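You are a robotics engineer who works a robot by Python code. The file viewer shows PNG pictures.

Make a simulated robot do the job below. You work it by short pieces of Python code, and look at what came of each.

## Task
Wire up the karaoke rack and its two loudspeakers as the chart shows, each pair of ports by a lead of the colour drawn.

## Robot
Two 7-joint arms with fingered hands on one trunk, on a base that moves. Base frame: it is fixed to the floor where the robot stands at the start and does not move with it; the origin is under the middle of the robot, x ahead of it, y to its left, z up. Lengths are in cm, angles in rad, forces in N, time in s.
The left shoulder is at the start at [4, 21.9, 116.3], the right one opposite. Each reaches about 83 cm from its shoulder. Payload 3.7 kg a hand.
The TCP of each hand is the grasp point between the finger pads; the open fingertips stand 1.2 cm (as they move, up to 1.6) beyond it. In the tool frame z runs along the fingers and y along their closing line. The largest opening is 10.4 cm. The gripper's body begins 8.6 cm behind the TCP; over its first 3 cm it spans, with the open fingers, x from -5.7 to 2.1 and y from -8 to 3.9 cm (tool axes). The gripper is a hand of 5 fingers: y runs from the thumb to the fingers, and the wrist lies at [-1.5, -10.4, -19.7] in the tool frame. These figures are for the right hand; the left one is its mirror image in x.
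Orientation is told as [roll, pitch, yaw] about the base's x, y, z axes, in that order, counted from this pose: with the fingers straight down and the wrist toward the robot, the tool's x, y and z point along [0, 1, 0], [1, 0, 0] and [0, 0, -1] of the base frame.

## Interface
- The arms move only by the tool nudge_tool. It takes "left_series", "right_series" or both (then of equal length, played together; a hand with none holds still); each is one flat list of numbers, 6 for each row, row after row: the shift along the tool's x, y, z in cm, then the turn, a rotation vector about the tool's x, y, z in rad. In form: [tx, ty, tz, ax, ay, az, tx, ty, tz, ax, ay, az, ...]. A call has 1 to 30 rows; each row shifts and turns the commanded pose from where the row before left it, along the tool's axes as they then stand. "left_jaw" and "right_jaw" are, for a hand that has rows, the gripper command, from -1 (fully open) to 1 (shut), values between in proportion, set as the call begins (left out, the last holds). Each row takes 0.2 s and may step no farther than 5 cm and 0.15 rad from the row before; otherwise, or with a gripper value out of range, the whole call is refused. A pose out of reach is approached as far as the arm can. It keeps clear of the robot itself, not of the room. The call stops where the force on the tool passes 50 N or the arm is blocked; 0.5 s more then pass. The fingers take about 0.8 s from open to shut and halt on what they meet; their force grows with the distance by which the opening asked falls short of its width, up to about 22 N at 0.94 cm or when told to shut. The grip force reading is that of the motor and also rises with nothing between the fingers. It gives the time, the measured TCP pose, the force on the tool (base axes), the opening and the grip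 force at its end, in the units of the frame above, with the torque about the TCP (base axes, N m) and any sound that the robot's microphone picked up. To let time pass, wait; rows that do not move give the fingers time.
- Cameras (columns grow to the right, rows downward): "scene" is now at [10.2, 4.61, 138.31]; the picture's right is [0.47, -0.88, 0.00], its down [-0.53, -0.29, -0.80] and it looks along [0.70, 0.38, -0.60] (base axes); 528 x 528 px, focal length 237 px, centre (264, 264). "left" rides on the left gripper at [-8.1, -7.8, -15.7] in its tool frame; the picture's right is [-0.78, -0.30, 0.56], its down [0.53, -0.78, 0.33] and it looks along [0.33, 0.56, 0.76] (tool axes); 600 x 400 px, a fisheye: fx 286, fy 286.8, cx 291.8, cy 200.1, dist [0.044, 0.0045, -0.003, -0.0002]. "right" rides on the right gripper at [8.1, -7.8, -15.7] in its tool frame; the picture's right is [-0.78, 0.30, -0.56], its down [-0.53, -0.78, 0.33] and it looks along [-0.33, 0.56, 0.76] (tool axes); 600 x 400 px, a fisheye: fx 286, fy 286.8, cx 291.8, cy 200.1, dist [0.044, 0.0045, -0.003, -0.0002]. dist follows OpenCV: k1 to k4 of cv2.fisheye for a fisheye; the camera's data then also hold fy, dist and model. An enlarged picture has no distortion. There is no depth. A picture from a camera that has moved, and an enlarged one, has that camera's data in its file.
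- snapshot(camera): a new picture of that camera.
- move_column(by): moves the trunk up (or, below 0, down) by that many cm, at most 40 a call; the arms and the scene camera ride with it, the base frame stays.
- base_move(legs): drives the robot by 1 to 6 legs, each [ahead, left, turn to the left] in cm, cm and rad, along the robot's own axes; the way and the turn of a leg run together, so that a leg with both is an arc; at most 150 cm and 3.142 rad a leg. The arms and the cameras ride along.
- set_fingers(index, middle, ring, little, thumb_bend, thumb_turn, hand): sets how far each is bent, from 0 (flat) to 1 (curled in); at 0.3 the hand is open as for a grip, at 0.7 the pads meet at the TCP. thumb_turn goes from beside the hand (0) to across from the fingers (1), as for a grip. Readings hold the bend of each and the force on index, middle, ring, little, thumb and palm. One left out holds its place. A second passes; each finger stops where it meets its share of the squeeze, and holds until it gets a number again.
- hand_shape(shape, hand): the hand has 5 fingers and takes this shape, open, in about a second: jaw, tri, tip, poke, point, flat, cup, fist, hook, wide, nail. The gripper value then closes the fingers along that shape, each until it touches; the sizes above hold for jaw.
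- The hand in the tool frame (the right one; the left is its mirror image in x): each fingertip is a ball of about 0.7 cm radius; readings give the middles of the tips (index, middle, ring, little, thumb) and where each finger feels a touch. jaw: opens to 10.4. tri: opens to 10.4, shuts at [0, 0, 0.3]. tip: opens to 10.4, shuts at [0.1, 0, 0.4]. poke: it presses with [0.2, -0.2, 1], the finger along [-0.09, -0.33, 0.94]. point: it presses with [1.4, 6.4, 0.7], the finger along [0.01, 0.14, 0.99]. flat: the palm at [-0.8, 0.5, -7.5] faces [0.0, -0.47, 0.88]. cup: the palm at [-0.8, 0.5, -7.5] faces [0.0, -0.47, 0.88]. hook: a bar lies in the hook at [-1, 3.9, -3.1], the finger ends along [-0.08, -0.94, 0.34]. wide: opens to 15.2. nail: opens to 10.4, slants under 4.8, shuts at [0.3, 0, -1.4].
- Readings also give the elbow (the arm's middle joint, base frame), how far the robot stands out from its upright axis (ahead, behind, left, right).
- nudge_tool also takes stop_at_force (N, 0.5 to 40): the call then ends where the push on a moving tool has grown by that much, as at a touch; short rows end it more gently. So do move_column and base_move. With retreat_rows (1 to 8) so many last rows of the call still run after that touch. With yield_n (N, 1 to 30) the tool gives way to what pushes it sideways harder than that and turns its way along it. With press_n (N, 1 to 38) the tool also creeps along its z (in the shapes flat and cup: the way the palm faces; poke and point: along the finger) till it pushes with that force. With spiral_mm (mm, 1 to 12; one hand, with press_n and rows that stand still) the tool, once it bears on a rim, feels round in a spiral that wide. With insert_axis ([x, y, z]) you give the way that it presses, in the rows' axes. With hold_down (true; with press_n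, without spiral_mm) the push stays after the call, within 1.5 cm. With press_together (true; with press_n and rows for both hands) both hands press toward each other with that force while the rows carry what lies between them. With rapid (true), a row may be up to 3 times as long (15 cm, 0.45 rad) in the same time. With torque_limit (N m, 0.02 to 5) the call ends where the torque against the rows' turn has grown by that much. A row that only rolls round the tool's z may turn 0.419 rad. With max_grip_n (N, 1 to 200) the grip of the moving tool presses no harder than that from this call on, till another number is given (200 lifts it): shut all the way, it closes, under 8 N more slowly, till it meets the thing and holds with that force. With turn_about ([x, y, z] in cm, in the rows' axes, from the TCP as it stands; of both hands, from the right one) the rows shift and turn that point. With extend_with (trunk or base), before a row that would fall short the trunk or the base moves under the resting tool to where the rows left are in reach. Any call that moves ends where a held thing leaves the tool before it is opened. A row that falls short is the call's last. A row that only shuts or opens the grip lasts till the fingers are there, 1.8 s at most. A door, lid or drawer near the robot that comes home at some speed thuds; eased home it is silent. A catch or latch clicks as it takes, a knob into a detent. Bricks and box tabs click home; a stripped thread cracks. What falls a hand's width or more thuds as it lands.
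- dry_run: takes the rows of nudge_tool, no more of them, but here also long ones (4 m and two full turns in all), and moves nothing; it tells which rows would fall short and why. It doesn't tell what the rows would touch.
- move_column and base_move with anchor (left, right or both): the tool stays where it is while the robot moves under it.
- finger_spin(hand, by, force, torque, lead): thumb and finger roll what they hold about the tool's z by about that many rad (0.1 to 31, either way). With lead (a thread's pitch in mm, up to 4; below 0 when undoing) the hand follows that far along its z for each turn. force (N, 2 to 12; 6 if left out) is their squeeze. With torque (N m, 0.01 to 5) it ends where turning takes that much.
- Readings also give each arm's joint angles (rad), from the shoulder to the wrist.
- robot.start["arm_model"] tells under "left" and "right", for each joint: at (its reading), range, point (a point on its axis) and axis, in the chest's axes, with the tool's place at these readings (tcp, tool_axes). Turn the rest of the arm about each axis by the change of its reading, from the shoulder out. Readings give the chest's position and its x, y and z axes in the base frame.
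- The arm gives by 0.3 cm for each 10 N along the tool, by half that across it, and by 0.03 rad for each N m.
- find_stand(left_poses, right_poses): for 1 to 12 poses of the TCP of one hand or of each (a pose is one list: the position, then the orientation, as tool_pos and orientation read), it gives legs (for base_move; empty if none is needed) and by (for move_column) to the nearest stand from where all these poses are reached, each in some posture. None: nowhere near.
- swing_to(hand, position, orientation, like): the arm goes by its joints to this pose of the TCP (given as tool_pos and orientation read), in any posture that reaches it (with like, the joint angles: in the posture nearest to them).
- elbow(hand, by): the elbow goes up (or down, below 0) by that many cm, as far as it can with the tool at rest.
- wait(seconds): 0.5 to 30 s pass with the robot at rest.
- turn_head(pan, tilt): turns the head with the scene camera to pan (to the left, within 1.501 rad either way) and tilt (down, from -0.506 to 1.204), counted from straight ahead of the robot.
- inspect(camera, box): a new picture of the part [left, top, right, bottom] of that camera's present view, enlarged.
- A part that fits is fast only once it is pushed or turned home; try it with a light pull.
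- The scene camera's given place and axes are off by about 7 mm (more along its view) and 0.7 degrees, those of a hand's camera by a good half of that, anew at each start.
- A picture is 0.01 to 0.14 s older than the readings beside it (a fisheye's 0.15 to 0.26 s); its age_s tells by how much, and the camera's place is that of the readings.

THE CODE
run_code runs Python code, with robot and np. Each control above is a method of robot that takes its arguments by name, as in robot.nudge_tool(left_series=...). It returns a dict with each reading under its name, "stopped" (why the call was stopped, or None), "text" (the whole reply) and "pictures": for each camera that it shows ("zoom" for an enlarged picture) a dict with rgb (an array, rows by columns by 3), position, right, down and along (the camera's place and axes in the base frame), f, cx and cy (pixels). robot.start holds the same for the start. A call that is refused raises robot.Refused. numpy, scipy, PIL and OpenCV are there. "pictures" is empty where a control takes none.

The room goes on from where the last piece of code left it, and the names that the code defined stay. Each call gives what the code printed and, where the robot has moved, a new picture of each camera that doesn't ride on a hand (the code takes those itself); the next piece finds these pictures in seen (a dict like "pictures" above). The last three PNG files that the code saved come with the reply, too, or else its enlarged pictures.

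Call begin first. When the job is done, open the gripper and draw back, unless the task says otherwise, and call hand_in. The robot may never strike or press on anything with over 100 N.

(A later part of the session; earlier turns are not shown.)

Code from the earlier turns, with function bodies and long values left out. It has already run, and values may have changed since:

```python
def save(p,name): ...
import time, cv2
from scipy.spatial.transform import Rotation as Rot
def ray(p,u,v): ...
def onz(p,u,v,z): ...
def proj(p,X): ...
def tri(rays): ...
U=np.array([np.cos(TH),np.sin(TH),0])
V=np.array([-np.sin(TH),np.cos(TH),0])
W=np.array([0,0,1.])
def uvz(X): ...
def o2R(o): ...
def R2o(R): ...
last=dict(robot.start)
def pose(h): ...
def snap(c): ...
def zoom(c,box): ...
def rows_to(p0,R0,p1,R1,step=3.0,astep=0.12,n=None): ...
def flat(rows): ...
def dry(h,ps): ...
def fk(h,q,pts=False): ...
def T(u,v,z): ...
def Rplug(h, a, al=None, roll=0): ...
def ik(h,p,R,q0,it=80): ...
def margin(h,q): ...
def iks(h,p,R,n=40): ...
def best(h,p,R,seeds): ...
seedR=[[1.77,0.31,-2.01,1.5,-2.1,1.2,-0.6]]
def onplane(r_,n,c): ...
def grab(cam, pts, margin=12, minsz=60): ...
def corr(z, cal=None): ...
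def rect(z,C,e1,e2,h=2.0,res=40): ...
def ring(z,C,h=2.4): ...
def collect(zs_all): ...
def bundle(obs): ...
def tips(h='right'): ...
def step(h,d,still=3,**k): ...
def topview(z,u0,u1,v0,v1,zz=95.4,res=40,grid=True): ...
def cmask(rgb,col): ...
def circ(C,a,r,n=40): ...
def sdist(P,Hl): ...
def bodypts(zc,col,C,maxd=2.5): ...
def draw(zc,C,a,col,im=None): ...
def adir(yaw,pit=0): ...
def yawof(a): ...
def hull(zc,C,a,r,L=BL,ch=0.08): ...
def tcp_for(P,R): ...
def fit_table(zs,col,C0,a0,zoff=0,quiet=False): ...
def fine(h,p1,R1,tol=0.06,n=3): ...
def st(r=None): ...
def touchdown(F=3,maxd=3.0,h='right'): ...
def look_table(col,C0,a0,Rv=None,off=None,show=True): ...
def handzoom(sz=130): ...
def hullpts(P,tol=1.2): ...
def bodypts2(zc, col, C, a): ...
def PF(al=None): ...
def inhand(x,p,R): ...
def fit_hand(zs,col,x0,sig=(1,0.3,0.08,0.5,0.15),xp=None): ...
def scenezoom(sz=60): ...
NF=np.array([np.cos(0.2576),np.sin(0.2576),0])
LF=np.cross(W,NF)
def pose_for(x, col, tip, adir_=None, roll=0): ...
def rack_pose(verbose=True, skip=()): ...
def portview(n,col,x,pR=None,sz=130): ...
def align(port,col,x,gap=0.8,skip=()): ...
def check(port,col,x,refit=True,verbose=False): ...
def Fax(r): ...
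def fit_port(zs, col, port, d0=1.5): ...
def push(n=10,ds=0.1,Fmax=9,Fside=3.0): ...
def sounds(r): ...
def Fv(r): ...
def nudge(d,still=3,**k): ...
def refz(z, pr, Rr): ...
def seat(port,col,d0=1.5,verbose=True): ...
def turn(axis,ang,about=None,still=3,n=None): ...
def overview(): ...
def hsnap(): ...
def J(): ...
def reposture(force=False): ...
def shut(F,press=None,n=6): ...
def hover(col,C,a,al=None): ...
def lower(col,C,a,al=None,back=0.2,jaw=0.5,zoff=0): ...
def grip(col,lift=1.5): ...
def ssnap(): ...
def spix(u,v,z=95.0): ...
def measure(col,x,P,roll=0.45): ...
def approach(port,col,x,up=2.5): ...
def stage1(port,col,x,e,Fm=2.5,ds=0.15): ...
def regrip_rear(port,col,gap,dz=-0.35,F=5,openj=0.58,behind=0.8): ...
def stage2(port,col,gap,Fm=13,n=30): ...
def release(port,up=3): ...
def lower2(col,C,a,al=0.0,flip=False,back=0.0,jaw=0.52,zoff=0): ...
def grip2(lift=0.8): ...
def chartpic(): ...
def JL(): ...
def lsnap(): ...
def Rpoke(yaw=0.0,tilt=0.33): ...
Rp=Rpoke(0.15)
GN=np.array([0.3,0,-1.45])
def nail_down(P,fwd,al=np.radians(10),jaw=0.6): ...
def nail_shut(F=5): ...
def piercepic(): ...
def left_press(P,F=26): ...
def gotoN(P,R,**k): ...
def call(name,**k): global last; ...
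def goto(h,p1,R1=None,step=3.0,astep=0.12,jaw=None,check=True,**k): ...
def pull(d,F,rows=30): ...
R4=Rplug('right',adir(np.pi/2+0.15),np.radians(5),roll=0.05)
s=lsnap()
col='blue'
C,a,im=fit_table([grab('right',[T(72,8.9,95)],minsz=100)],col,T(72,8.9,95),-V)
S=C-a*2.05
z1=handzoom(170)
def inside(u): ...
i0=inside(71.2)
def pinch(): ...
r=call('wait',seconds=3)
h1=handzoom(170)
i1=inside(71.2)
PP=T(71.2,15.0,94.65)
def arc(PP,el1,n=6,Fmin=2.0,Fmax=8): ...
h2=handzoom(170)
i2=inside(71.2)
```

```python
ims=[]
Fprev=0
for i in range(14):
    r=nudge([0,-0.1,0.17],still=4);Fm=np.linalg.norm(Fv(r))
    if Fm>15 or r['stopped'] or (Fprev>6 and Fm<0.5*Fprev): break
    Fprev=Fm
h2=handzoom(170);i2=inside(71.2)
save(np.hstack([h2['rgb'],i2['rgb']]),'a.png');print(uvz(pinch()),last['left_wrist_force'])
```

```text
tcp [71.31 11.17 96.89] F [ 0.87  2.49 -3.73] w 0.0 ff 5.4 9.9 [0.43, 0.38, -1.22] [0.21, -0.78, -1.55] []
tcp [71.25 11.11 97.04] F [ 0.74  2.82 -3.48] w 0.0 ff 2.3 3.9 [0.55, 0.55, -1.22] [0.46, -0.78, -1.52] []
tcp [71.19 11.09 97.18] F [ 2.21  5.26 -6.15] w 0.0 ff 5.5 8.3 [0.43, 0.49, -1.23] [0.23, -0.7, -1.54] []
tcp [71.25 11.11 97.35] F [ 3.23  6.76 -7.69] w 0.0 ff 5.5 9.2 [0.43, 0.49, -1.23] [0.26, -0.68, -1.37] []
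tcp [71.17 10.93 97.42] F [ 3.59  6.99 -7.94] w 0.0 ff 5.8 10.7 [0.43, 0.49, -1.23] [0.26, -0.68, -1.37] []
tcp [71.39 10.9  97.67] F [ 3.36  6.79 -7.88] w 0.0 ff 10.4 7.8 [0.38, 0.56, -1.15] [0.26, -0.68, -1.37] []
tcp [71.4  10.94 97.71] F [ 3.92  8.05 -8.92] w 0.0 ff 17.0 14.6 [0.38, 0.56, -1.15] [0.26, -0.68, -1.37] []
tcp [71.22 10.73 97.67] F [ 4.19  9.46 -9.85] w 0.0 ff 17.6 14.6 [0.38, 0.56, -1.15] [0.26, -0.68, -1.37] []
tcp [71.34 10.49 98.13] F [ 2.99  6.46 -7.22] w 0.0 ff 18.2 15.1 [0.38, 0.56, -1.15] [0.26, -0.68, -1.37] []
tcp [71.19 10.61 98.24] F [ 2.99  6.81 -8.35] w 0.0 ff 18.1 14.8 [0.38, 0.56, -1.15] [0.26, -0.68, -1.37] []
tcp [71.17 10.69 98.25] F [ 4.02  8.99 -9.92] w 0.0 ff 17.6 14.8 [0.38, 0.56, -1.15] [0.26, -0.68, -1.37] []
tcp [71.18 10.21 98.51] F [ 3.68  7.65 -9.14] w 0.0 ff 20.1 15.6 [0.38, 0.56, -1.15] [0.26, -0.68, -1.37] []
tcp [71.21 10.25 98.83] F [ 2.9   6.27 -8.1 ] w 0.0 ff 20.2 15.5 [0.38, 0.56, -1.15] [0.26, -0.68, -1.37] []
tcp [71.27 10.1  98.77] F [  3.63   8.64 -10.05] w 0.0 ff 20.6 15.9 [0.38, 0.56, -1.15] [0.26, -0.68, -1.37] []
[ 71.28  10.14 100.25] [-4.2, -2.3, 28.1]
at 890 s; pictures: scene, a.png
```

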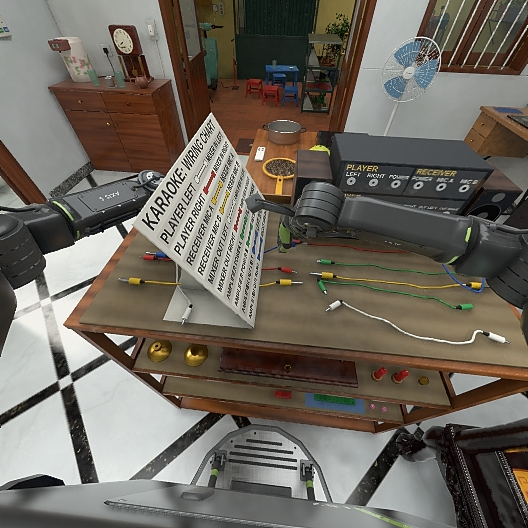

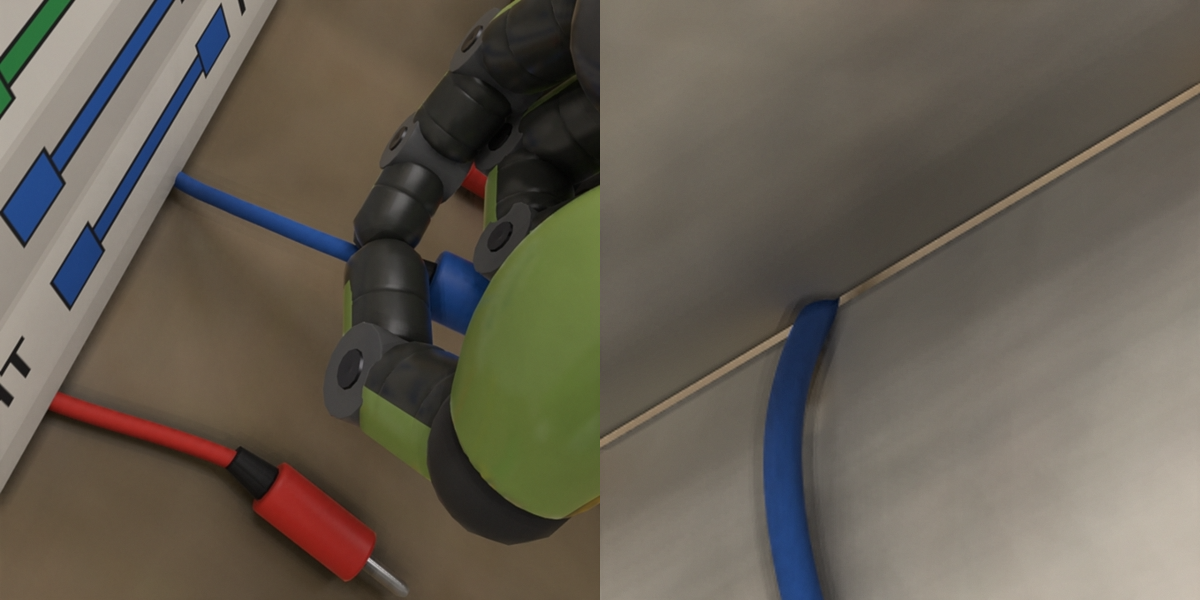

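```python
r=nudge([0.5,0.5,-0.4]);
r=call('nudge_tool',left_series=[0]*48,press_n=38,hold_down=True);print(r['left_mean force'],r['left_finger forces'])
z=grab('right',[T(71,15,94.7)],minsz=120);save(topview(z,67,76,10,19,94.85,res=60),'b.png')
PP=T(71.8,14.7,94.65)
arc(PP,np.radians(75),n=6,Fmin=1.5,Fmax=5)
r=turn(U,-0.12,about=pinch());J()
h2=handzoom(190);i2=inside(71.2)
save(np.hstack([h2['rgb'],i2['rgb']]),'a.png');print(uvz(pinch()),uvz(pose('right')[1][:,2]))
```

```text
tcp [71.69 10.4  98.63] F [ 1.29  2.22 -3.37] w 0.0 ff 13.2 17.9 [0.39, 0.46, -1.07] [0.26, -0.68, -1.37] []
[-5.18, -0.47, 35.9] [39.3, 0.1, 0.0, 0.0, 0.0, 0.1]
tcp [71.75 10.72 99.06] F [ 1.    1.32 -3.48] w 0.0 ff 14.4 18.2 [0.39, 0.46, -1.07] [0.26, -0.68, -1.37] []
tcp [71.62 11.12 99.19] F [ 1.05  1.49 -3.32] w 0.0 ff 15.0 18.6 [0.39, 0.46, -1.07] [0.26, -0.68, -1.37] []
tcp [71.59 11.47 99.53] F [ 1.38  1.47 -4.1 ] w 0.0 ff 15.4 18.1 [0.39, 0.46, -1.07] [0.26, -0.68, -1.37] []
tcp [71.92 11.98 99.75] F [ 0.85  1.31 -5.4 ] w 0.0 ff 14.7 18.4 [0.39, 0.46, -1.07] [0.26, -0.68, -1.37] []
tcp [71.9  12.51 99.88] F [ 0.88  0.32 -4.33] w 0.0 ff 15.0 19.7 [0.39, 0.46, -1.07] [0.26, -0.68, -1.37] []
tcp [71.7  12.83 99.97] F [ 0.71  0.13 -3.24] w 0.0 ff 15.0 20.0 [0.39, 0.46, -1.07] [0.26, -0.68, -1.37] []
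turn -0.12 F [ 1.12  0.21 -4.23] tq [-0.01, -0.01, 0.05] ff 14.9 20.4 []
q [1.506, 0.255, -1.552, 1.583, -2.246, 1.363, -1.766] elbow [ 52.79 -18.58 119.59]
[ 71.7   12.88 101.41] [-0.    0.06 -1.  ]
at 900 s; pictures: scene, b.png, a.png
```

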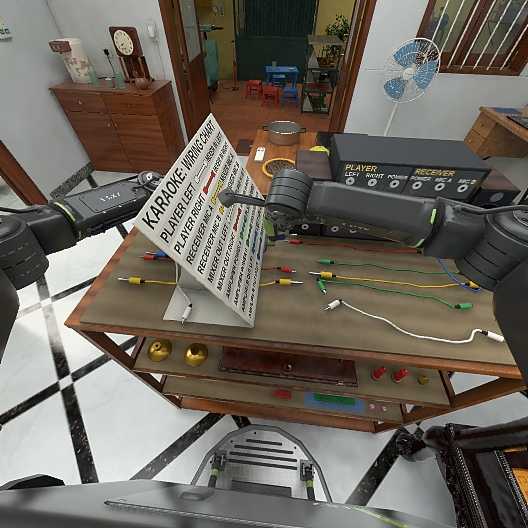

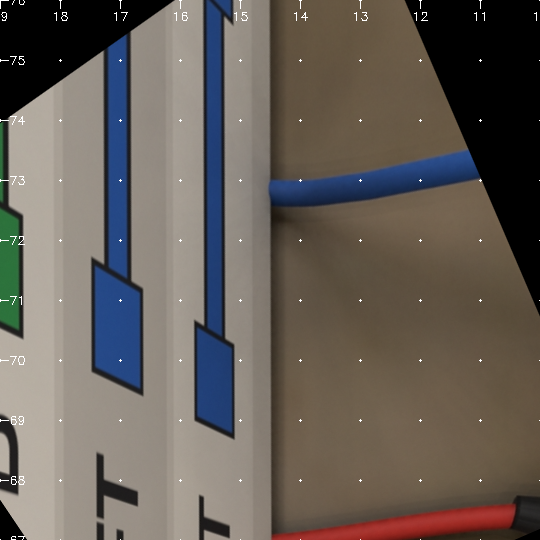

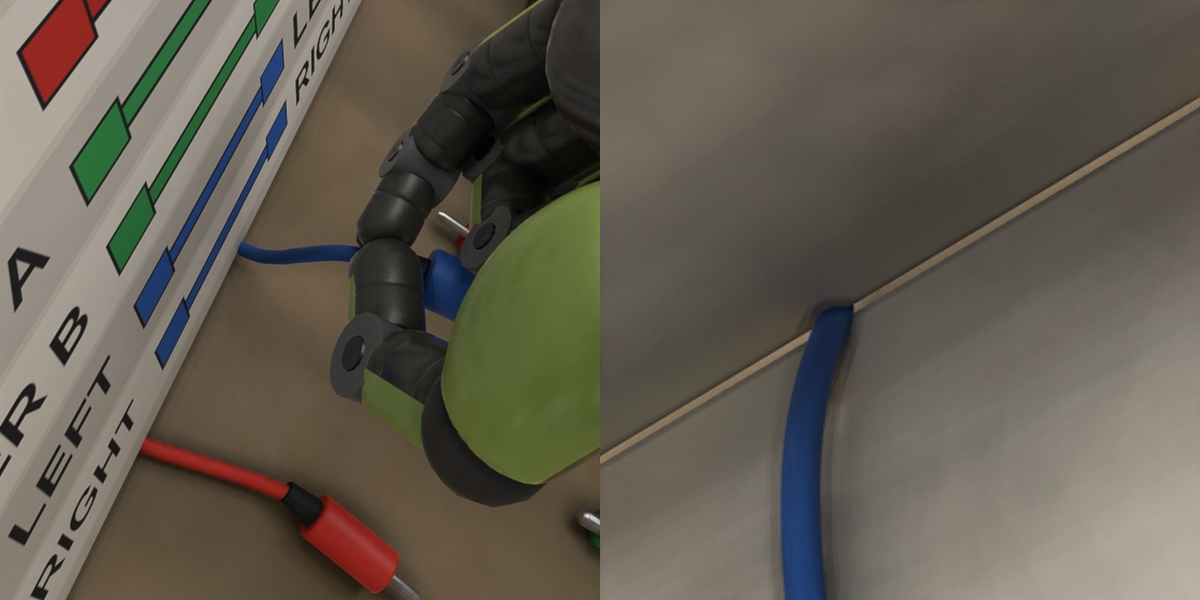

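```python
r=nudge([0.9,-0.8,-0.05])
dv=-0.22*V+W
z0_=pinch()[2]
for F in [12,16,19,19]:
    r=pull(dv,F,rows=20)
    if pinch()[2]-z0_>5 or np.linalg.norm(Fv(r))<5 or r['stopped']: break
h2=handzoom(190);i2=inside(72.5)
save(np.hstack([h2['rgb'],i2['rgb']]),'a.png');print(uvz(pinch()))
```

```text
tcp [72.73 11.79 99.82] F [ 0.35  0.79 -2.81] w 0.0 ff 14.0 22.1 [0.39, 0.46, -1.07] [0.26, -0.68, -1.37] []
STOPPED nudge_tool stopped in row 2 (right hand): the held thing left the tool; the commanded pose is now the measured one
t 902.2 tcp [ 72.78  11.76 100.33] F [0.09 0.93 0.22] ff 0.0 0.1 L [-5.66, -0.27, 38.32] ['stopped in row 2 (right hand): the held thing left the tool; the commanded pose is now the measured one']
[ 72.77  11.97 101.79]
at 902 s; pictures: scene, a.png
```

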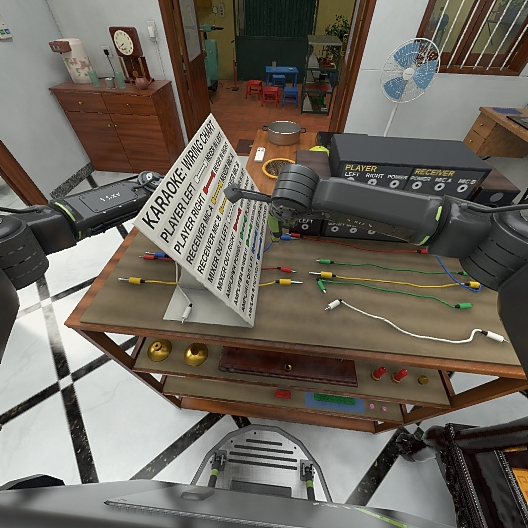

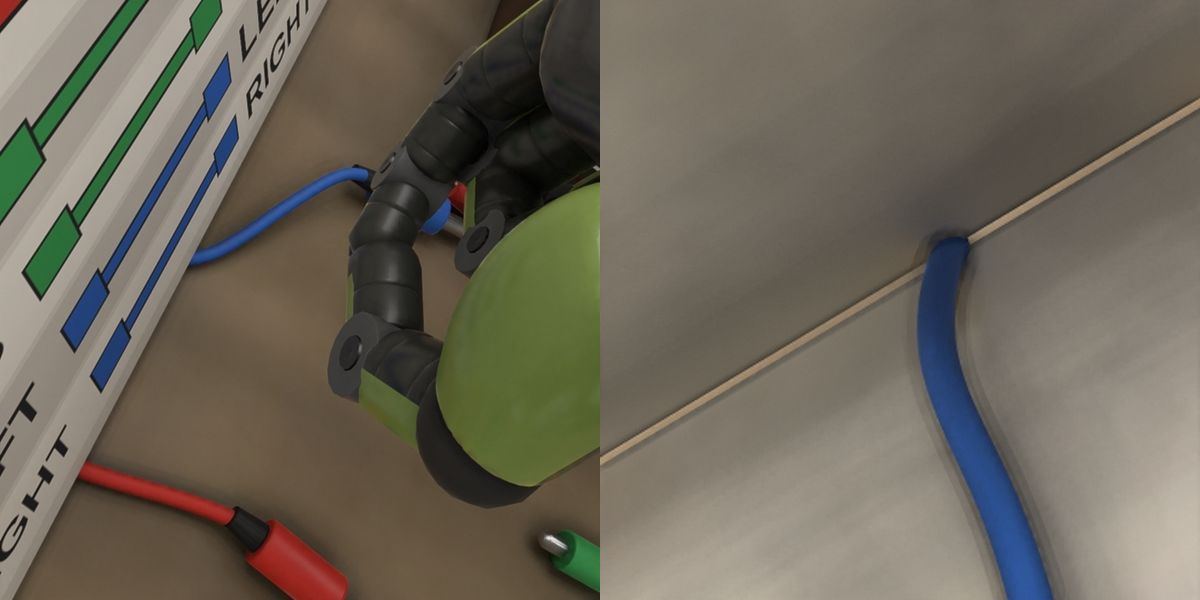

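```python
call('nudge_tool',right_series=[0]*12,right_jaw=0.6)
r=goto('right',T(66,0,108),Rplug('right',V,np.radians(15)))
r=call('nudge_tool',left_series=[0]*24,press_n=1)
r=goto('left',pose('left')[0]+2*W,Rp,step=0.4,check=False)
r=goto('left',T(73,30,100),Rp,step=0.6,stop_at_force=3,check=False);call('wait',seconds=0.5);JL()
s=lsnap()
zs=[grab('left',[T(83.3,15.5,94.8),T(83.3,17,97.5)],margin=14),grab('left',[T(59,15.5,94.8),T(59,17,97.5)],margin=14),grab('left',[T(83.3,24,110),T(83.3,27,115)],margin=14)]
save(s,'a.png');save(np.hstack([z['rgb'] for z in zs]),'b.png');print(uvz(s['position']))
```

```text
qL [1.489, 0.853, -1.637, 1.206, -0.611, 1.079, 1.745] elbow [ 44.05  54.51 119.39] tcp [73.06 29.85 99.91]
[ 63.19  40.83 112.47]
at 914 s; pictures: scene, a.png, b.png
```

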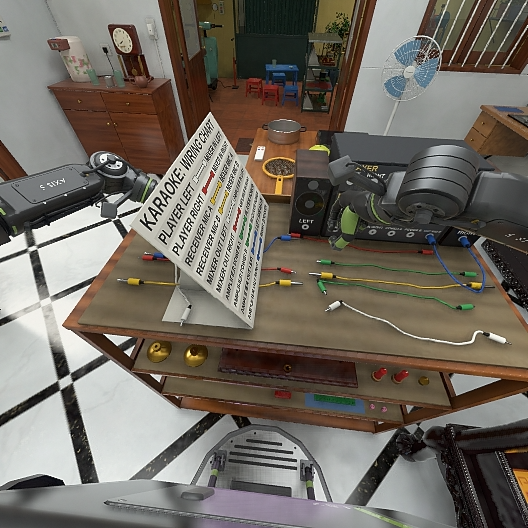

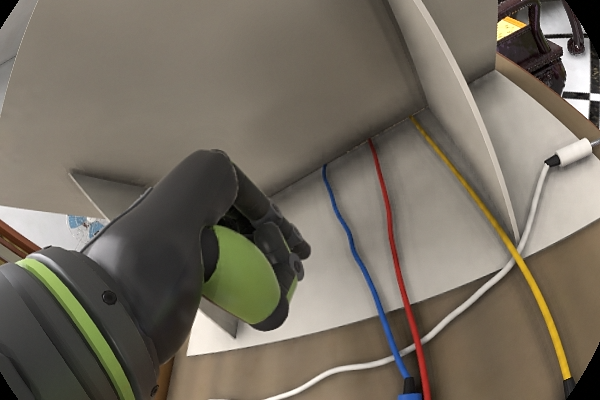

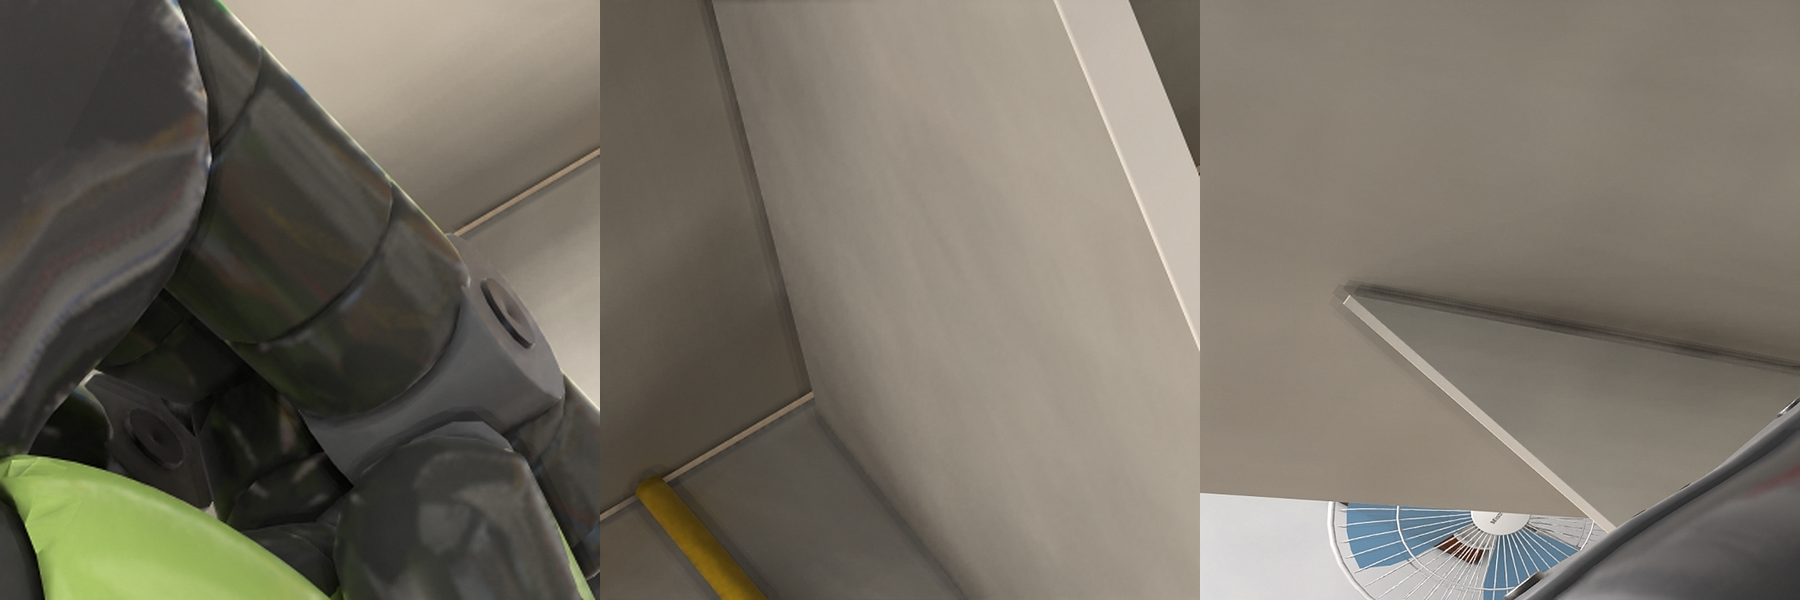

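```python
ta=topview(zs[1],57,63,13,19,94.7,res=100)
R=Rplug('right',V,np.radians(5),roll=0.15)
path=[(T(50,4,106),R),(T(43.5,10,103),R),(T(43,20,101),R)]
d=dry('right',path)['text'];print(d[:200])
if d.startswith('every'):
    for P,R in path: r=goto('right',P,R,step=1.0,stop_at_force=3);J()
    call('wait',seconds=0.5)
    z1=grab('right',[T(59,15.3,94.7),T(59,17,97.5)],margin=14);z2=grab('right',[T(59,20,103),T(59,26.5,114)],margin=14);print(uvz(z1['position']))
    save(np.hstack([ta,z1['rgb'],z2['rgb']]),'a.png');save(hsnap(),'b.png')
```

```text
every row is in reach
right fingertips at the last pose, as now bent (base frame): [[38.2, 31.0, 102.5], [37.0, 29.2, 106.0], [37.1, 27.5, 106.7], [37.3, 26.3, 107.3], [34.7, 30.1, 103.1]]
q [1.648, 0.569, -1.381, 2.438, -1.854, 1.74, -1.292] elbow [ 49.07 -27.6  123.86]
q [1.733, 0.222, -1.571, 2.473, -1.88, 1.726, -0.874] elbow [ 52.45 -17.12 126.47]
q [1.703, -0.11, -1.614, 2.173, -1.922, 1.717, -0.84] elbow [ 52.6   -6.92 125.82]
[ 37.87  26.78 118.81]
at 931 s; pictures: scene, a.png, b.png
```

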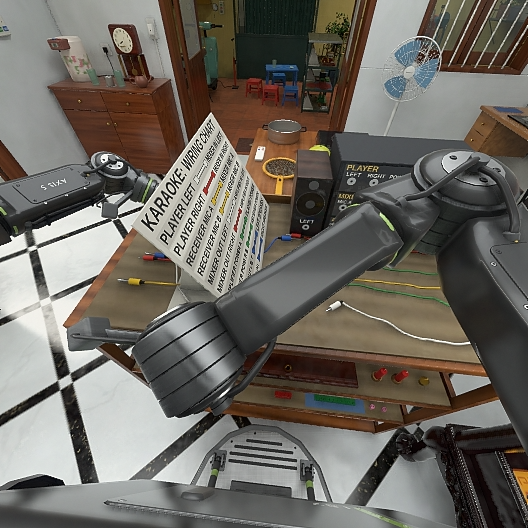

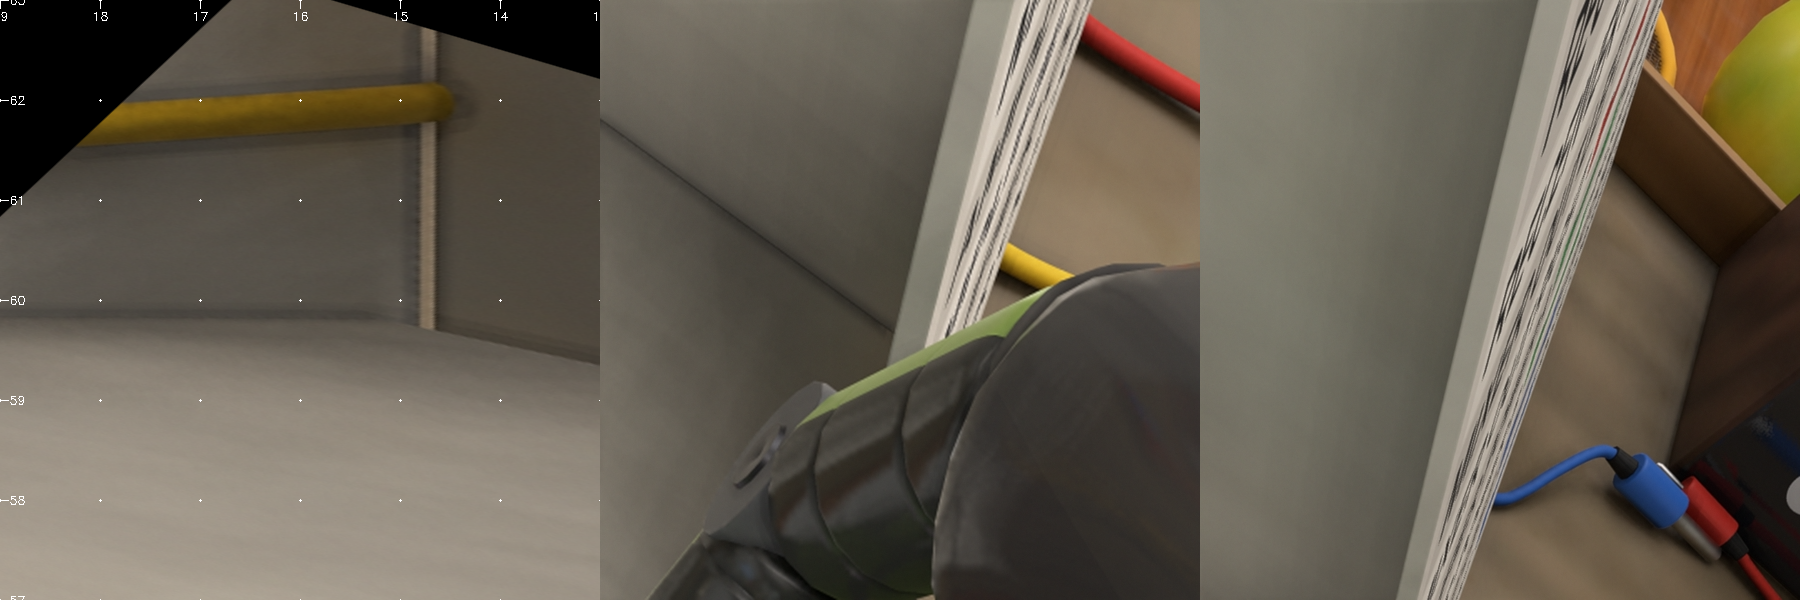

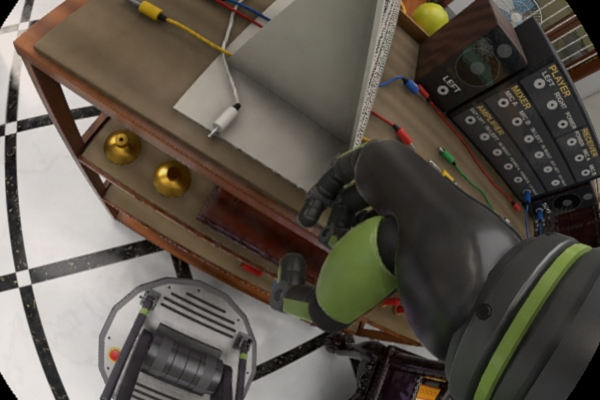

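```python
r=goto('right',T(41.5,23.0,101),R,step=0.6,stop_at_force=3,check=False);J();call('wait',seconds=0.5)
z1=grab('right',[T(59.5,15.3,94.7),T(59.5,17,97.5)],margin=10);z2=grab('right',[T(59.5,20,103),T(59.5,22,106.5)],margin=10);z3=grab('right',[T(59.5,24,110),T(59.5,27.5,116)],margin=10);print(uvz(z1['position']))
save(np.hstack([z1['rgb'],z2['rgb'],z3['rgb']]),'a.png')
```

```text
q [1.693, -0.225, -1.621, 2.091, -1.923, 1.726, -0.798] elbow [ 51.6   -3.25 125.48]
[ 36.35  29.82 118.19]
at 933 s; pictures: scene, a.png
```

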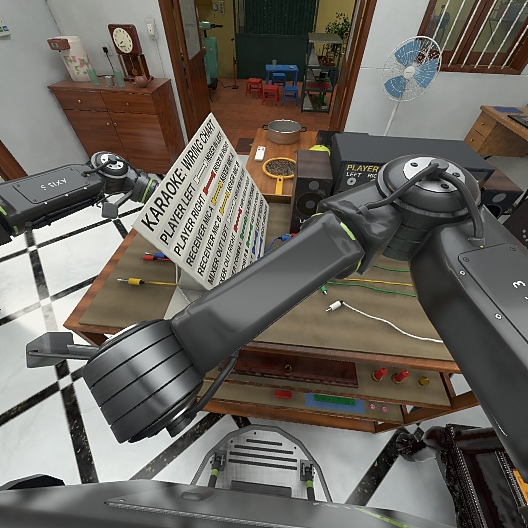

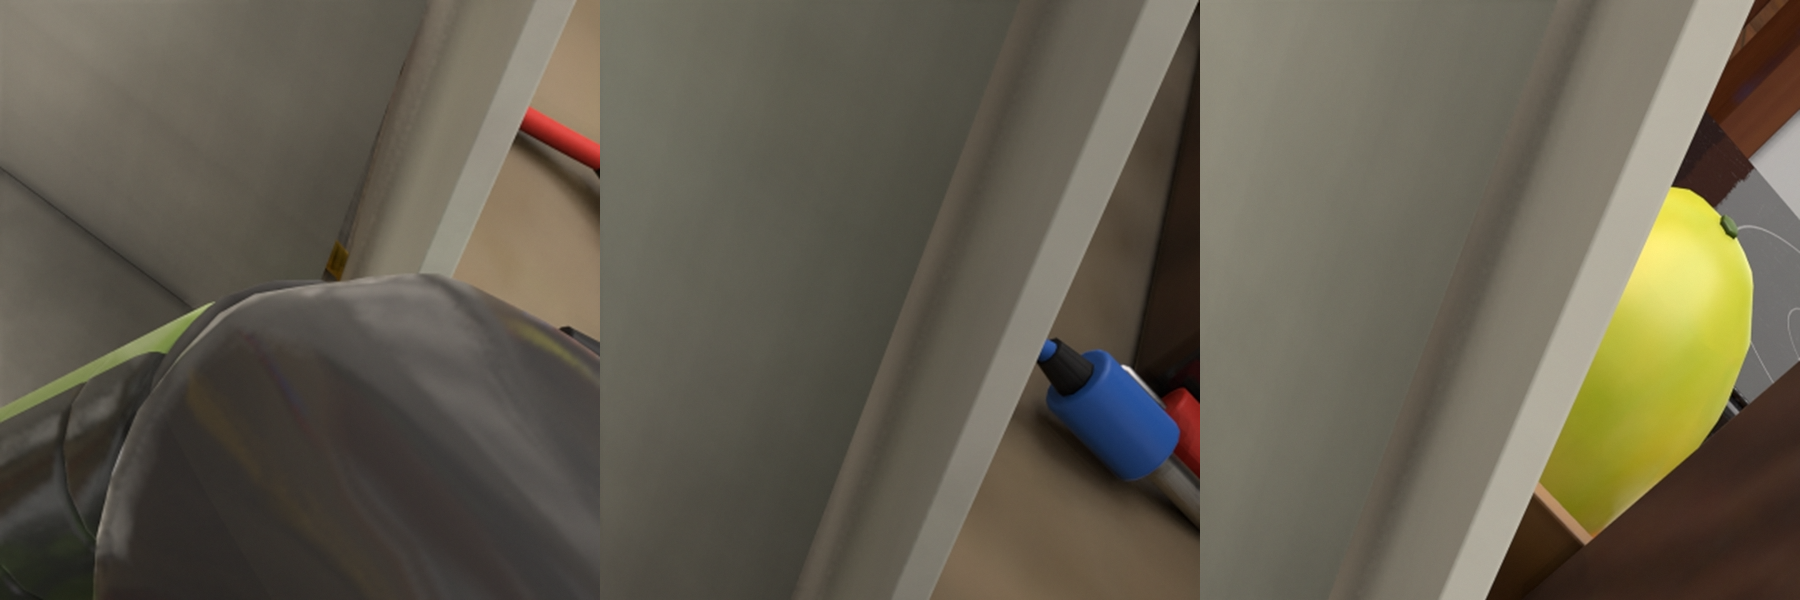

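```python
r=goto('right',T(44,8,104),R,step=1.5,check=False);r=goto('right',T(56,-4,108),Rplug('right',V,np.radians(12),roll=0.1),check=False);J()
SL=0.5*V+0.866*W;NB=0.866*V-0.5*W   # up the slope; out of the board's back
def Rfw(pitch,rl=0.0):
    # hand pointing forward (+U), pitch 0 = fingers down, pi/2 = horizontal; rl turns about U
    return Rot.from_rotvec(U*rl).as_matrix()@Rot.from_rotvec(-V*pitch).as_matrix()@Rplug('right',V,0.0)
tests=[('right',T(72,12.5,94),Rplug('right',V,np.radians(10),roll=0.15)),('right',T(46,13,94),Rplug('right',V,np.radians(10),roll=0.15)),('right',T(49,22,103),Rfw(0.9)),('right',T(50,34,121),Rfw(1.2)),('right',T(50,40,132),Rfw(1.4)),('left',T(76,25,95.6),Rp),('left',T(70,25,95.6),Rp)]
for bu,bv,bz in [(0,0,0),(-4,12,0),(-6,18,0),(-6,18,-8),(-8,24,-5)]:
    off=T(bu,bv,bz);out=[]
    for h,p,R_ in tests:
        q=best(h,p-off,R_,[last[h+'_joint angles'],[1.2,0.2,-1.2,1.8,-2.0,0.8,-1.2],[0.8,0.1,-0.8,1.6,0.5,-0.6,1.0]] if h=='right' else [last[h+'_joint angles']])
        out.append(None if q is None else round(float(margin(h,q)),2))
    print(bu,bv,bz,out)
```

```text
q [1.806, 0.405, -1.576, 2.515, -1.84, 1.634, -0.997] elbow [ 50.79 -23.09 128.58]
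0 0 0 [0.68, 0.16, 0.21, None, None, 0.96, 1.08]
-4 12 0 [0.86, 0.02, 0.16, 0.05, None, 0.73, 0.95]
-6 18 0 [0.89, 0.04, 0.03, 0.22, 0.06, 0.36, 0.76]
-6 18 -8 [0.85, None, None, 0.15, 0.16, 0.54, 0.79]
-8 24 -5 [0.86, 0.08, None, 0.08, 0.18, None, 0.56]
at 936 s; pictures: scene
```

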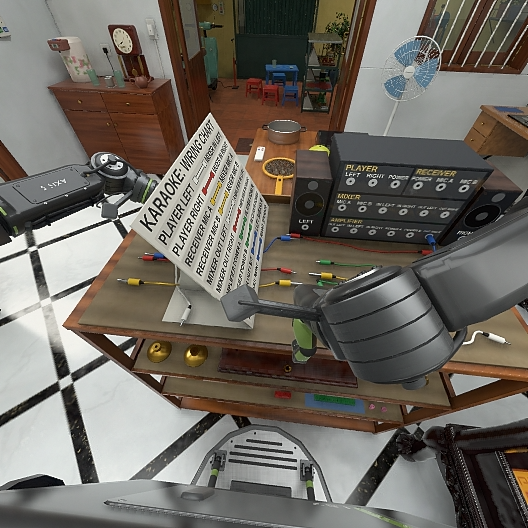

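```python
r=goto('right',T(63,-4,108),Rplug('right',V,np.radians(12),roll=0.1),check=False);J()
B0=np.array([*last['robot x, y, heading'][:2],0]);H0=last['robot x, y, heading'][2];print(uvz(B0),H0)
def rel(p,R_,bu,bv,bz,dh):
    D=Rot.from_rotvec(-W*dh).as_matrix();return B0+D@(p-B0-T(bu,bv,bz)),D@R_
tests=[('right',T(73,12.5,94),Rplug('right',V,np.radians(10),roll=0.1)),('right',T(45,13,94),Rplug('right',V,np.radians(10),roll=0.1)),('right',T(47,22,103),Rfw(0.5)),('right',T(48,34,121),Rfw(0.9)),('right',T(48,40,132),Rfw(1.1)),('left',T(77,25,95.6),Rp),('left',T(70,25,95.6),Rp)]
t0=time.time()
for bu,bv,bz,dh in [(-6,16,0,0),(-6,22,0,-0.3),(-9,22,0,-0.25),(-8,28,0,-0.3),(-8,32,0,-0.5),(-10,26,0,-0.15)]:
    out=[]
    for h,p,R_ in tests:
        q=best(h,*rel(p,R_,bu,bv,bz,dh),[last[h+'_joint angles'],[1.2,0.2,-1.2,1.8,-2.0,0.8,-1.2]] if h=='right' else [last[h+'_joint angles']])
        out.append(None if q is None else round(float(margin(h,q)),2))
    print(bu,bv,bz,dh,out)
print(time.time()-t0)
```

```text
q [1.768, 0.925, -1.564, 2.126, -1.848, 1.288, -1.806] elbow [ 42.03 -36.42 125.14]
[17.17  9.5   0.  ] 0.258
-6 16 0 0 [0.88, None, None, 0.16, 0.12, None, 0.8]
-6 22 0 -0.3 [0.48, 0.2, 0.01, 0.21, 0.16, 0.94, 0.83]
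-9 22 0 -0.25 [0.37, 0.27, 0.07, 0.25, 0.2, 0.53, 0.93]
-8 28 0 -0.3 [0.19, 0.3, None, 0.11, 0.32, 0.63, 0.82]
-8 32 0 -0.5 [None, 0.52, None, 0.14, 0.31, 0.93, 0.69]
-10 26 0 -0.15 [0.33, 0.24, None, 0.13, 0.32, None, 0.7]
3.56527042388916
at 938 s; pictures: scene
```

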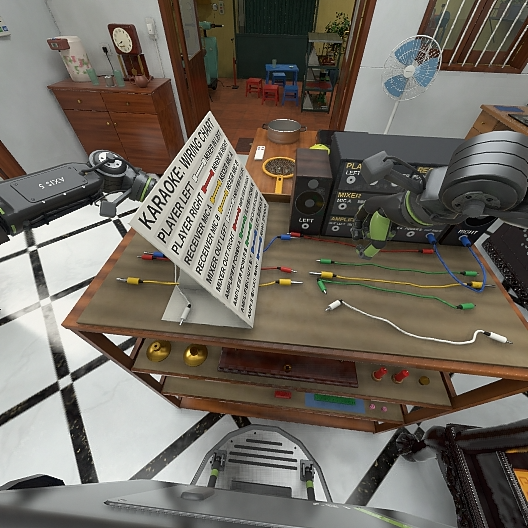

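```python
import inspect as _ins
names=['call','pose','goto','fine','dry','nudge','turn','left_press','pull','nail_down','nail_shut','GN','gotoN','pinch','shut','arc','topview','ssnap','hsnap','lsnap','snap','scenezoom','handzoom','save']
from PIL import Image
s=robot.snapshot(camera='scene'); 
print(s['text'][:2500])
Image.fromarray(s['pictures']['scene']['rgb']).resize((1056,1056),Image.LANCZOS).save('s.png')
r=robot.snapshot(camera='right'); Image.fromarray(r['pictures']['right']['rgb']).resize((1200,800),Image.LANCZOS).save('r.png')
l=robot.snapshot(camera='left'); Image.fromarray(l['pictures']['left']['rgb']).resize((1200,800),Image.LANCZOS).save('l.png')
```

```text
taken
at 938 s; pictures: s.png, r.png, l.png
```

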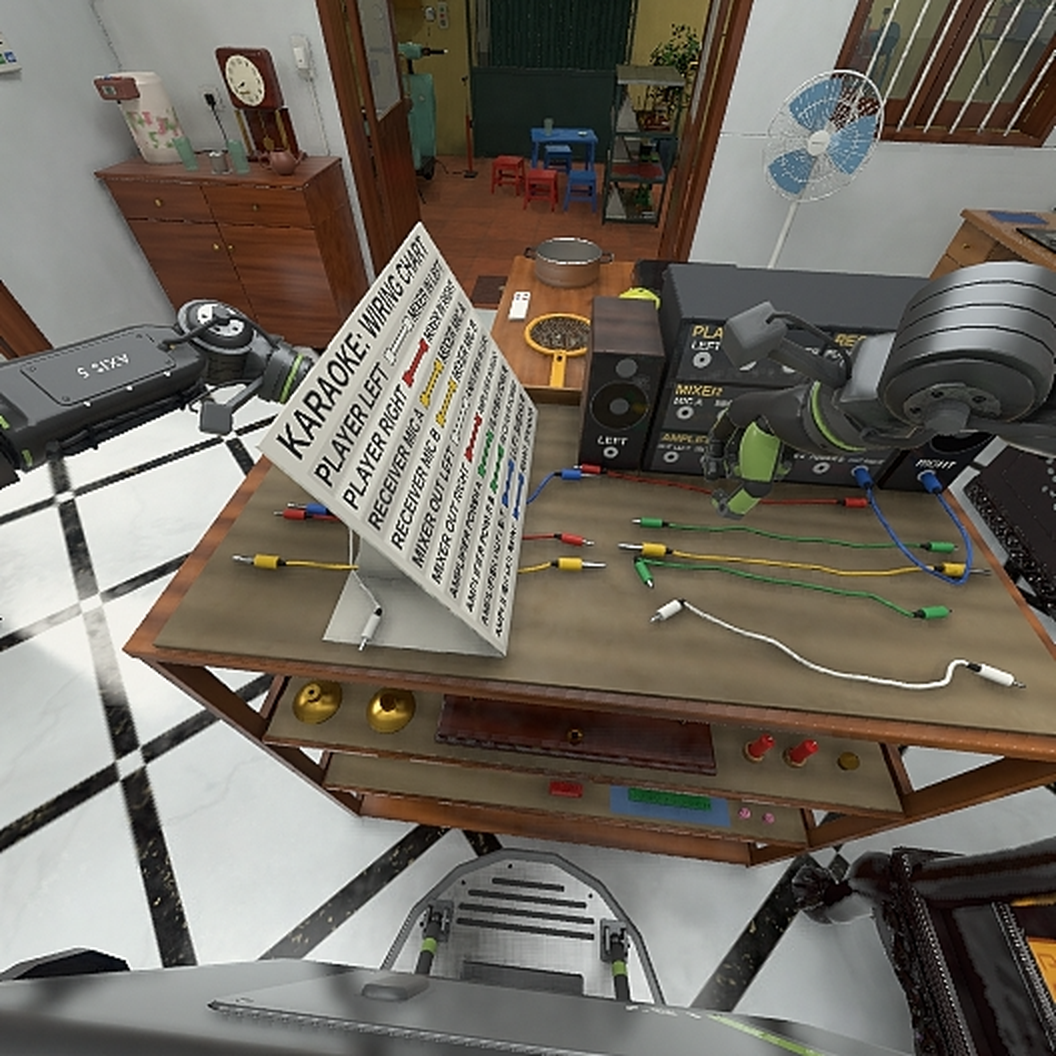

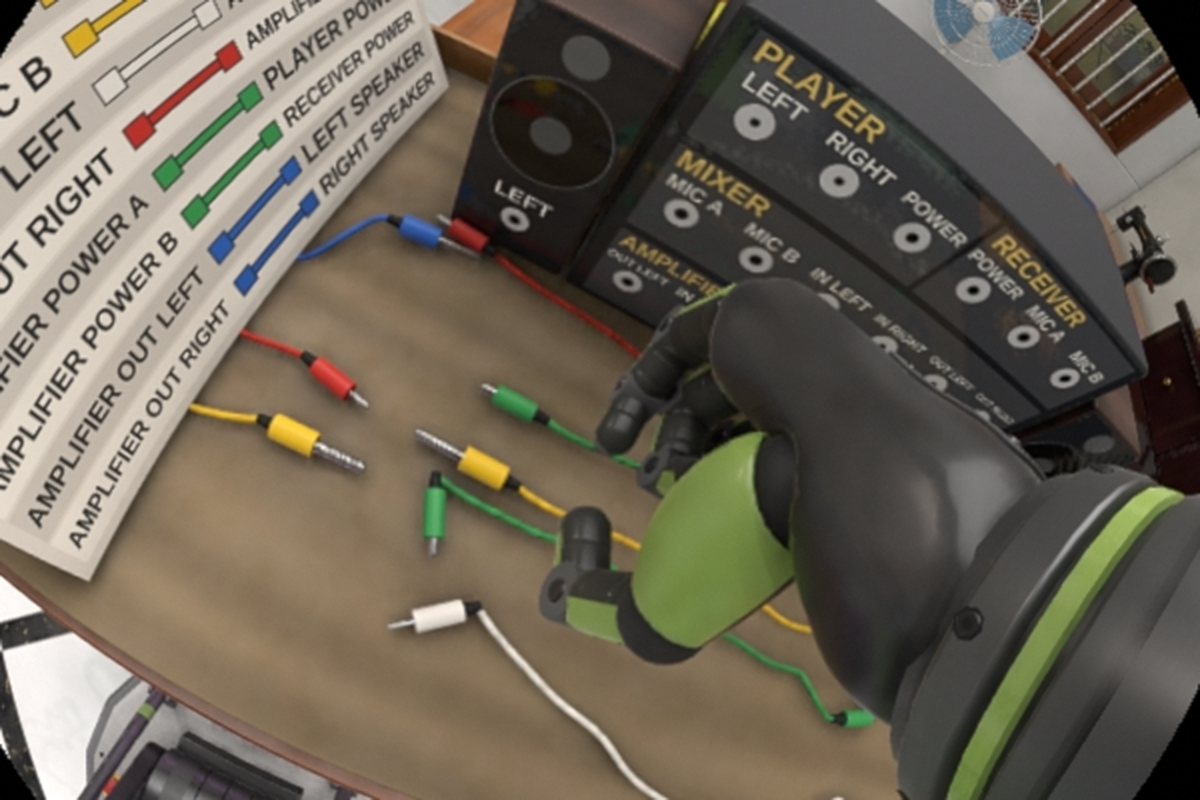

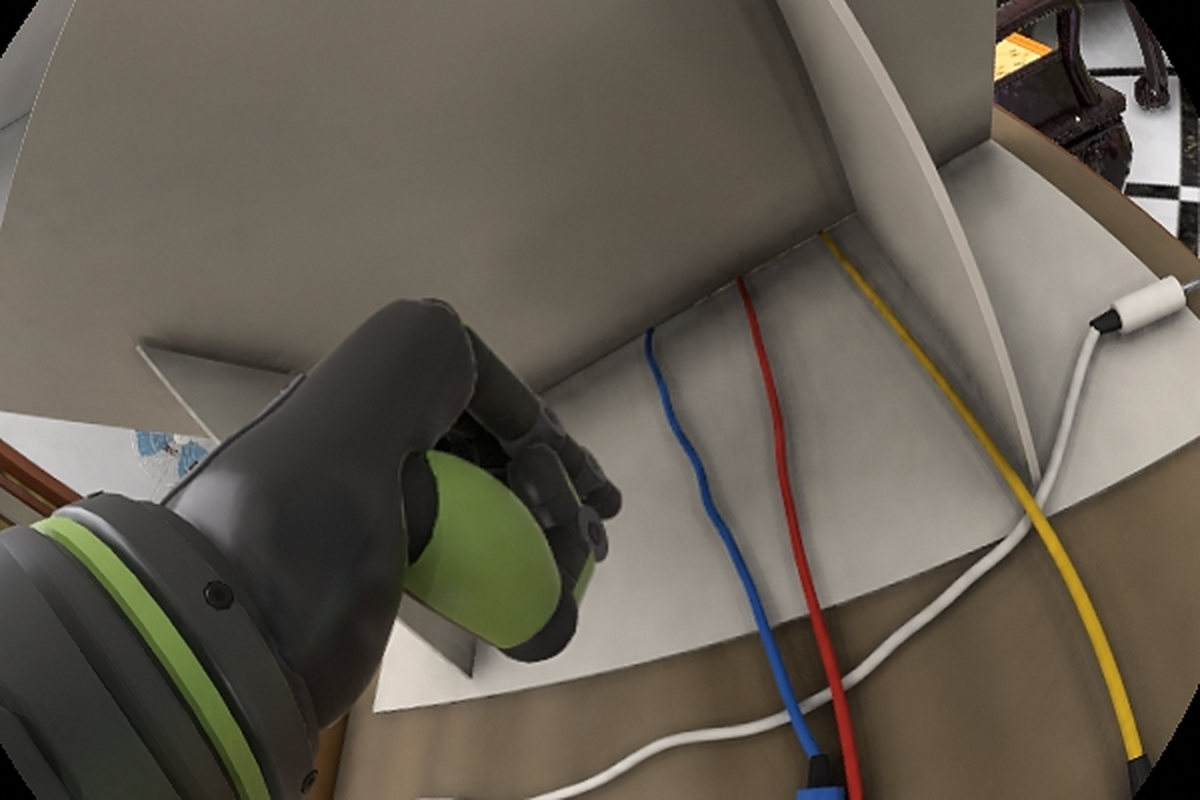

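```python
np.set_printoptions(precision=2,suppress=True)
def Rs(al): return Rplug('right',V,al)
print(uvz(Rs(0.9)[:,0]),uvz(Rs(0.9)[:,1]),uvz(Rs(0.9)[:,2]))
path=[((62.5,10.5,95.3),0.17),((73,10,95.3),0.17),((55,12.8,95.5),0.17),((45,12.8,95.5),0.17),((46,16.5,103),0.5),((46,20.5,110),0.8),((46,26,119.5),1.05)]
q0=np.array(last['right_joint angles']);qL=np.array(last['left_joint angles']);print(q0,qL)
for bu,bv,bz,dh in [(0,0,0,0),(-6,0,0,0),(-10,0,0,0),(-10,6,0,0),(-10,6,-6,0),(-13,6,0,0),(-8,0,0,0.2),(-8,10,0,-0.1)]:
    out=[];q=q0
    for P,al in path:
        R=Rs(al);p,R2=rel(T(*P)-R@GN,R,bu,bv,bz,dh)
        qq=best('right',p,R2,[q,seedR[0]])
        out.append(-1 if qq is None else margin('right',qq))
        if qq is not None:q=qq
    p,R2=rel(T(77,26,95.5),Rp,bu,bv,bz,dh);qq=best('left',p,R2,[qL])
    print((bu,bv,bz,dh),np.array(out),'L',None if qq is None else round(margin('left',qq),2))
```

```text
[-0.    0.62  0.78] [1. 0. 0.] [ 0.    0.78 -0.62]
[ 1.77  0.93 -1.56  2.13 -1.85  1.29 -1.81] [ 1.49  0.85 -1.64  1.21 -0.61  1.08  1.75]
(0, 0, 0, 0) [0.5  0.64 0.32 0.09 0.02 0.01 0.12] L 0.9
(-6, 0, 0, 0) [0.58 0.67 0.5  0.22 0.16 0.15 0.26] L None
(-10, 0, 0, 0) [0.62 0.59 0.57 0.32 0.27 0.27 0.36] L None
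(-10, 6, 0, 0) [0.61 0.75 0.52 0.19 0.15 0.14 0.22] L None
(-10, 6, -6, 0) [0.73 0.77 0.49 0.15 0.15 0.17 0.29] L None
(-13, 6, 0, 0) [0.67 0.67 0.56 0.28 0.25 0.24 0.32] L None
(-8, 0, 0, 0.2) [0.54 0.69 0.4  0.13 0.07 0.06 0.16] L None
(-8, 10, 0, -0.1) [0.62 0.73 0.48 0.13 0.1  0.1  0.16] L 0.27
at 938 s; pictures: none, as the robot has not moved
```

```python
print([uvz(Rp[:,i]) for i in range(3)], uvz(np.array(last['chest position'])),last['trunk travel left (down, up)'])
for bu,bv,bz,dh in [(-6,0,0,0),(-8,0,0,0),(-10,0,0,0),(-8,0,-6,0),(-8,0,0,-0.15)]:
  for yaw in (0.3,0.5,0.7,0.9):
    o=[]
    for P in [T(77,28,95.5),T(70,28,95.5)]:
        R=Rpoke(yaw,0.45);p,R2=rel(P,R,bu,bv,bz,dh);qq=best('left',p,R2,[qL]);o.append(None if qq is None else np.round(qq[3],2))
    print((bu,bv,bz,dh),yaw,o)
```

```text
[array([0.99, 0.15, 0.  ]), array([ 0.14, -0.94,  0.32]), array([ 0.05, -0.32, -0.95])] [ 17.87   9.73 121.28] [-45.3, 1.9]
(-6, 0, 0, 0) 0.3 [np.float64(0.47), np.float64(1.13)]
(-6, 0, 0, 0) 0.5 [np.float64(0.89), np.float64(1.35)]
(-6, 0, 0, 0) 0.7 [np.float64(1.15), np.float64(1.53)]
(-6, 0, 0, 0) 0.9 [np.float64(1.34), np.float64(1.68)]
(-8, 0, 0, 0) 0.3 [None, np.float64(1.0)]
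(-8, 0, 0, 0) 0.5 [np.float64(0.7), np.float64(1.24)]
(-8, 0, 0, 0) 0.7 [np.float64(1.01), np.float64(1.43)]
(-8, 0, 0, 0) 0.9 [np.float64(1.22), np.float64(1.59)]
(-10, 0, 0, 0) 0.3 [None, np.float64(0.83)]
(-10, 0, 0, 0) 0.5 [np.float64(0.41), np.float64(1.11)]
(-10, 0, 0, 0) 0.7 [np.float64(0.85), np.float64(1.33)]
(-10, 0, 0, 0) 0.9 [np.float64(1.09), np.float64(1.49)]
(-8, 0, -6, 0) 0.3 [None, np.float64(1.07)]
(-8, 0, -6, 0) 0.5 [np.float64(0.81), np.float64(1.3)]
(-8, 0, -6, 0) 0.7 [np.float64(1.09), np.float64(1.5)]
(-8, 0, -6, 0) 0.9 [np.float64(1.29), np.float64(1.65)]
(-8, 0, 0, -0.15) 0.3 [np.float64(0.62), np.float64(1.19)]
(-8, 0, 0, -0.15) 0.5 [np.float64(0.97), np.float64(1.4)]
(-8, 0, 0, -0.15) 0.7 [np.float64(1.21), np.float64(1.57)]
(-8, 0, 0, -0.15) 0.9 [np.float64(1.39), np.float64(1.72)]
at 938 s; pictures: none, as the robot has not moved
```

```python
goto('left',T(73,38,103),Rp)
r=call('base_move',legs=[[-9,0,0]]);print(last['robot x, y, heading'],uvz(np.array(last['chest position'])))
Rp=Rpoke(0.6,0.45)
print(dry('left',[(T(70,36,103),Rp),(T(77,28,99),Rp),(T(77,28,95),Rp)])['text'][:300])
goto('left',T(70,36,103),Rp);goto('left',T(77,29,99.5),Rp);JL()
call('wait',seconds=0.5)
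save(cv2.resize(lsnap()['rgb'],(1200,800)),'l.png')
save(inside(60)['rgb'],'a.png')
```

```text
[6.04, 11.19, 0.266] [  8.68   9.72 121.27]
every row is in reach
left fingertips at the last pose, as now bent (base frame): [[67.3, 46.6, 94.8], [66.1, 49.1, 99.1], [66.6, 50.8, 99.7], [67.1, 51.9, 100.3], [65.3, 47.8, 98.6]]
qL [1.415, 0.625, -1.562, 0.824, -0.562, 0.801, 1.845] elbow [ 38.99  48.26 117.22] tcp [77.02 29.11 99.34]
at 944 s; pictures: scene, l.png, a.png
```

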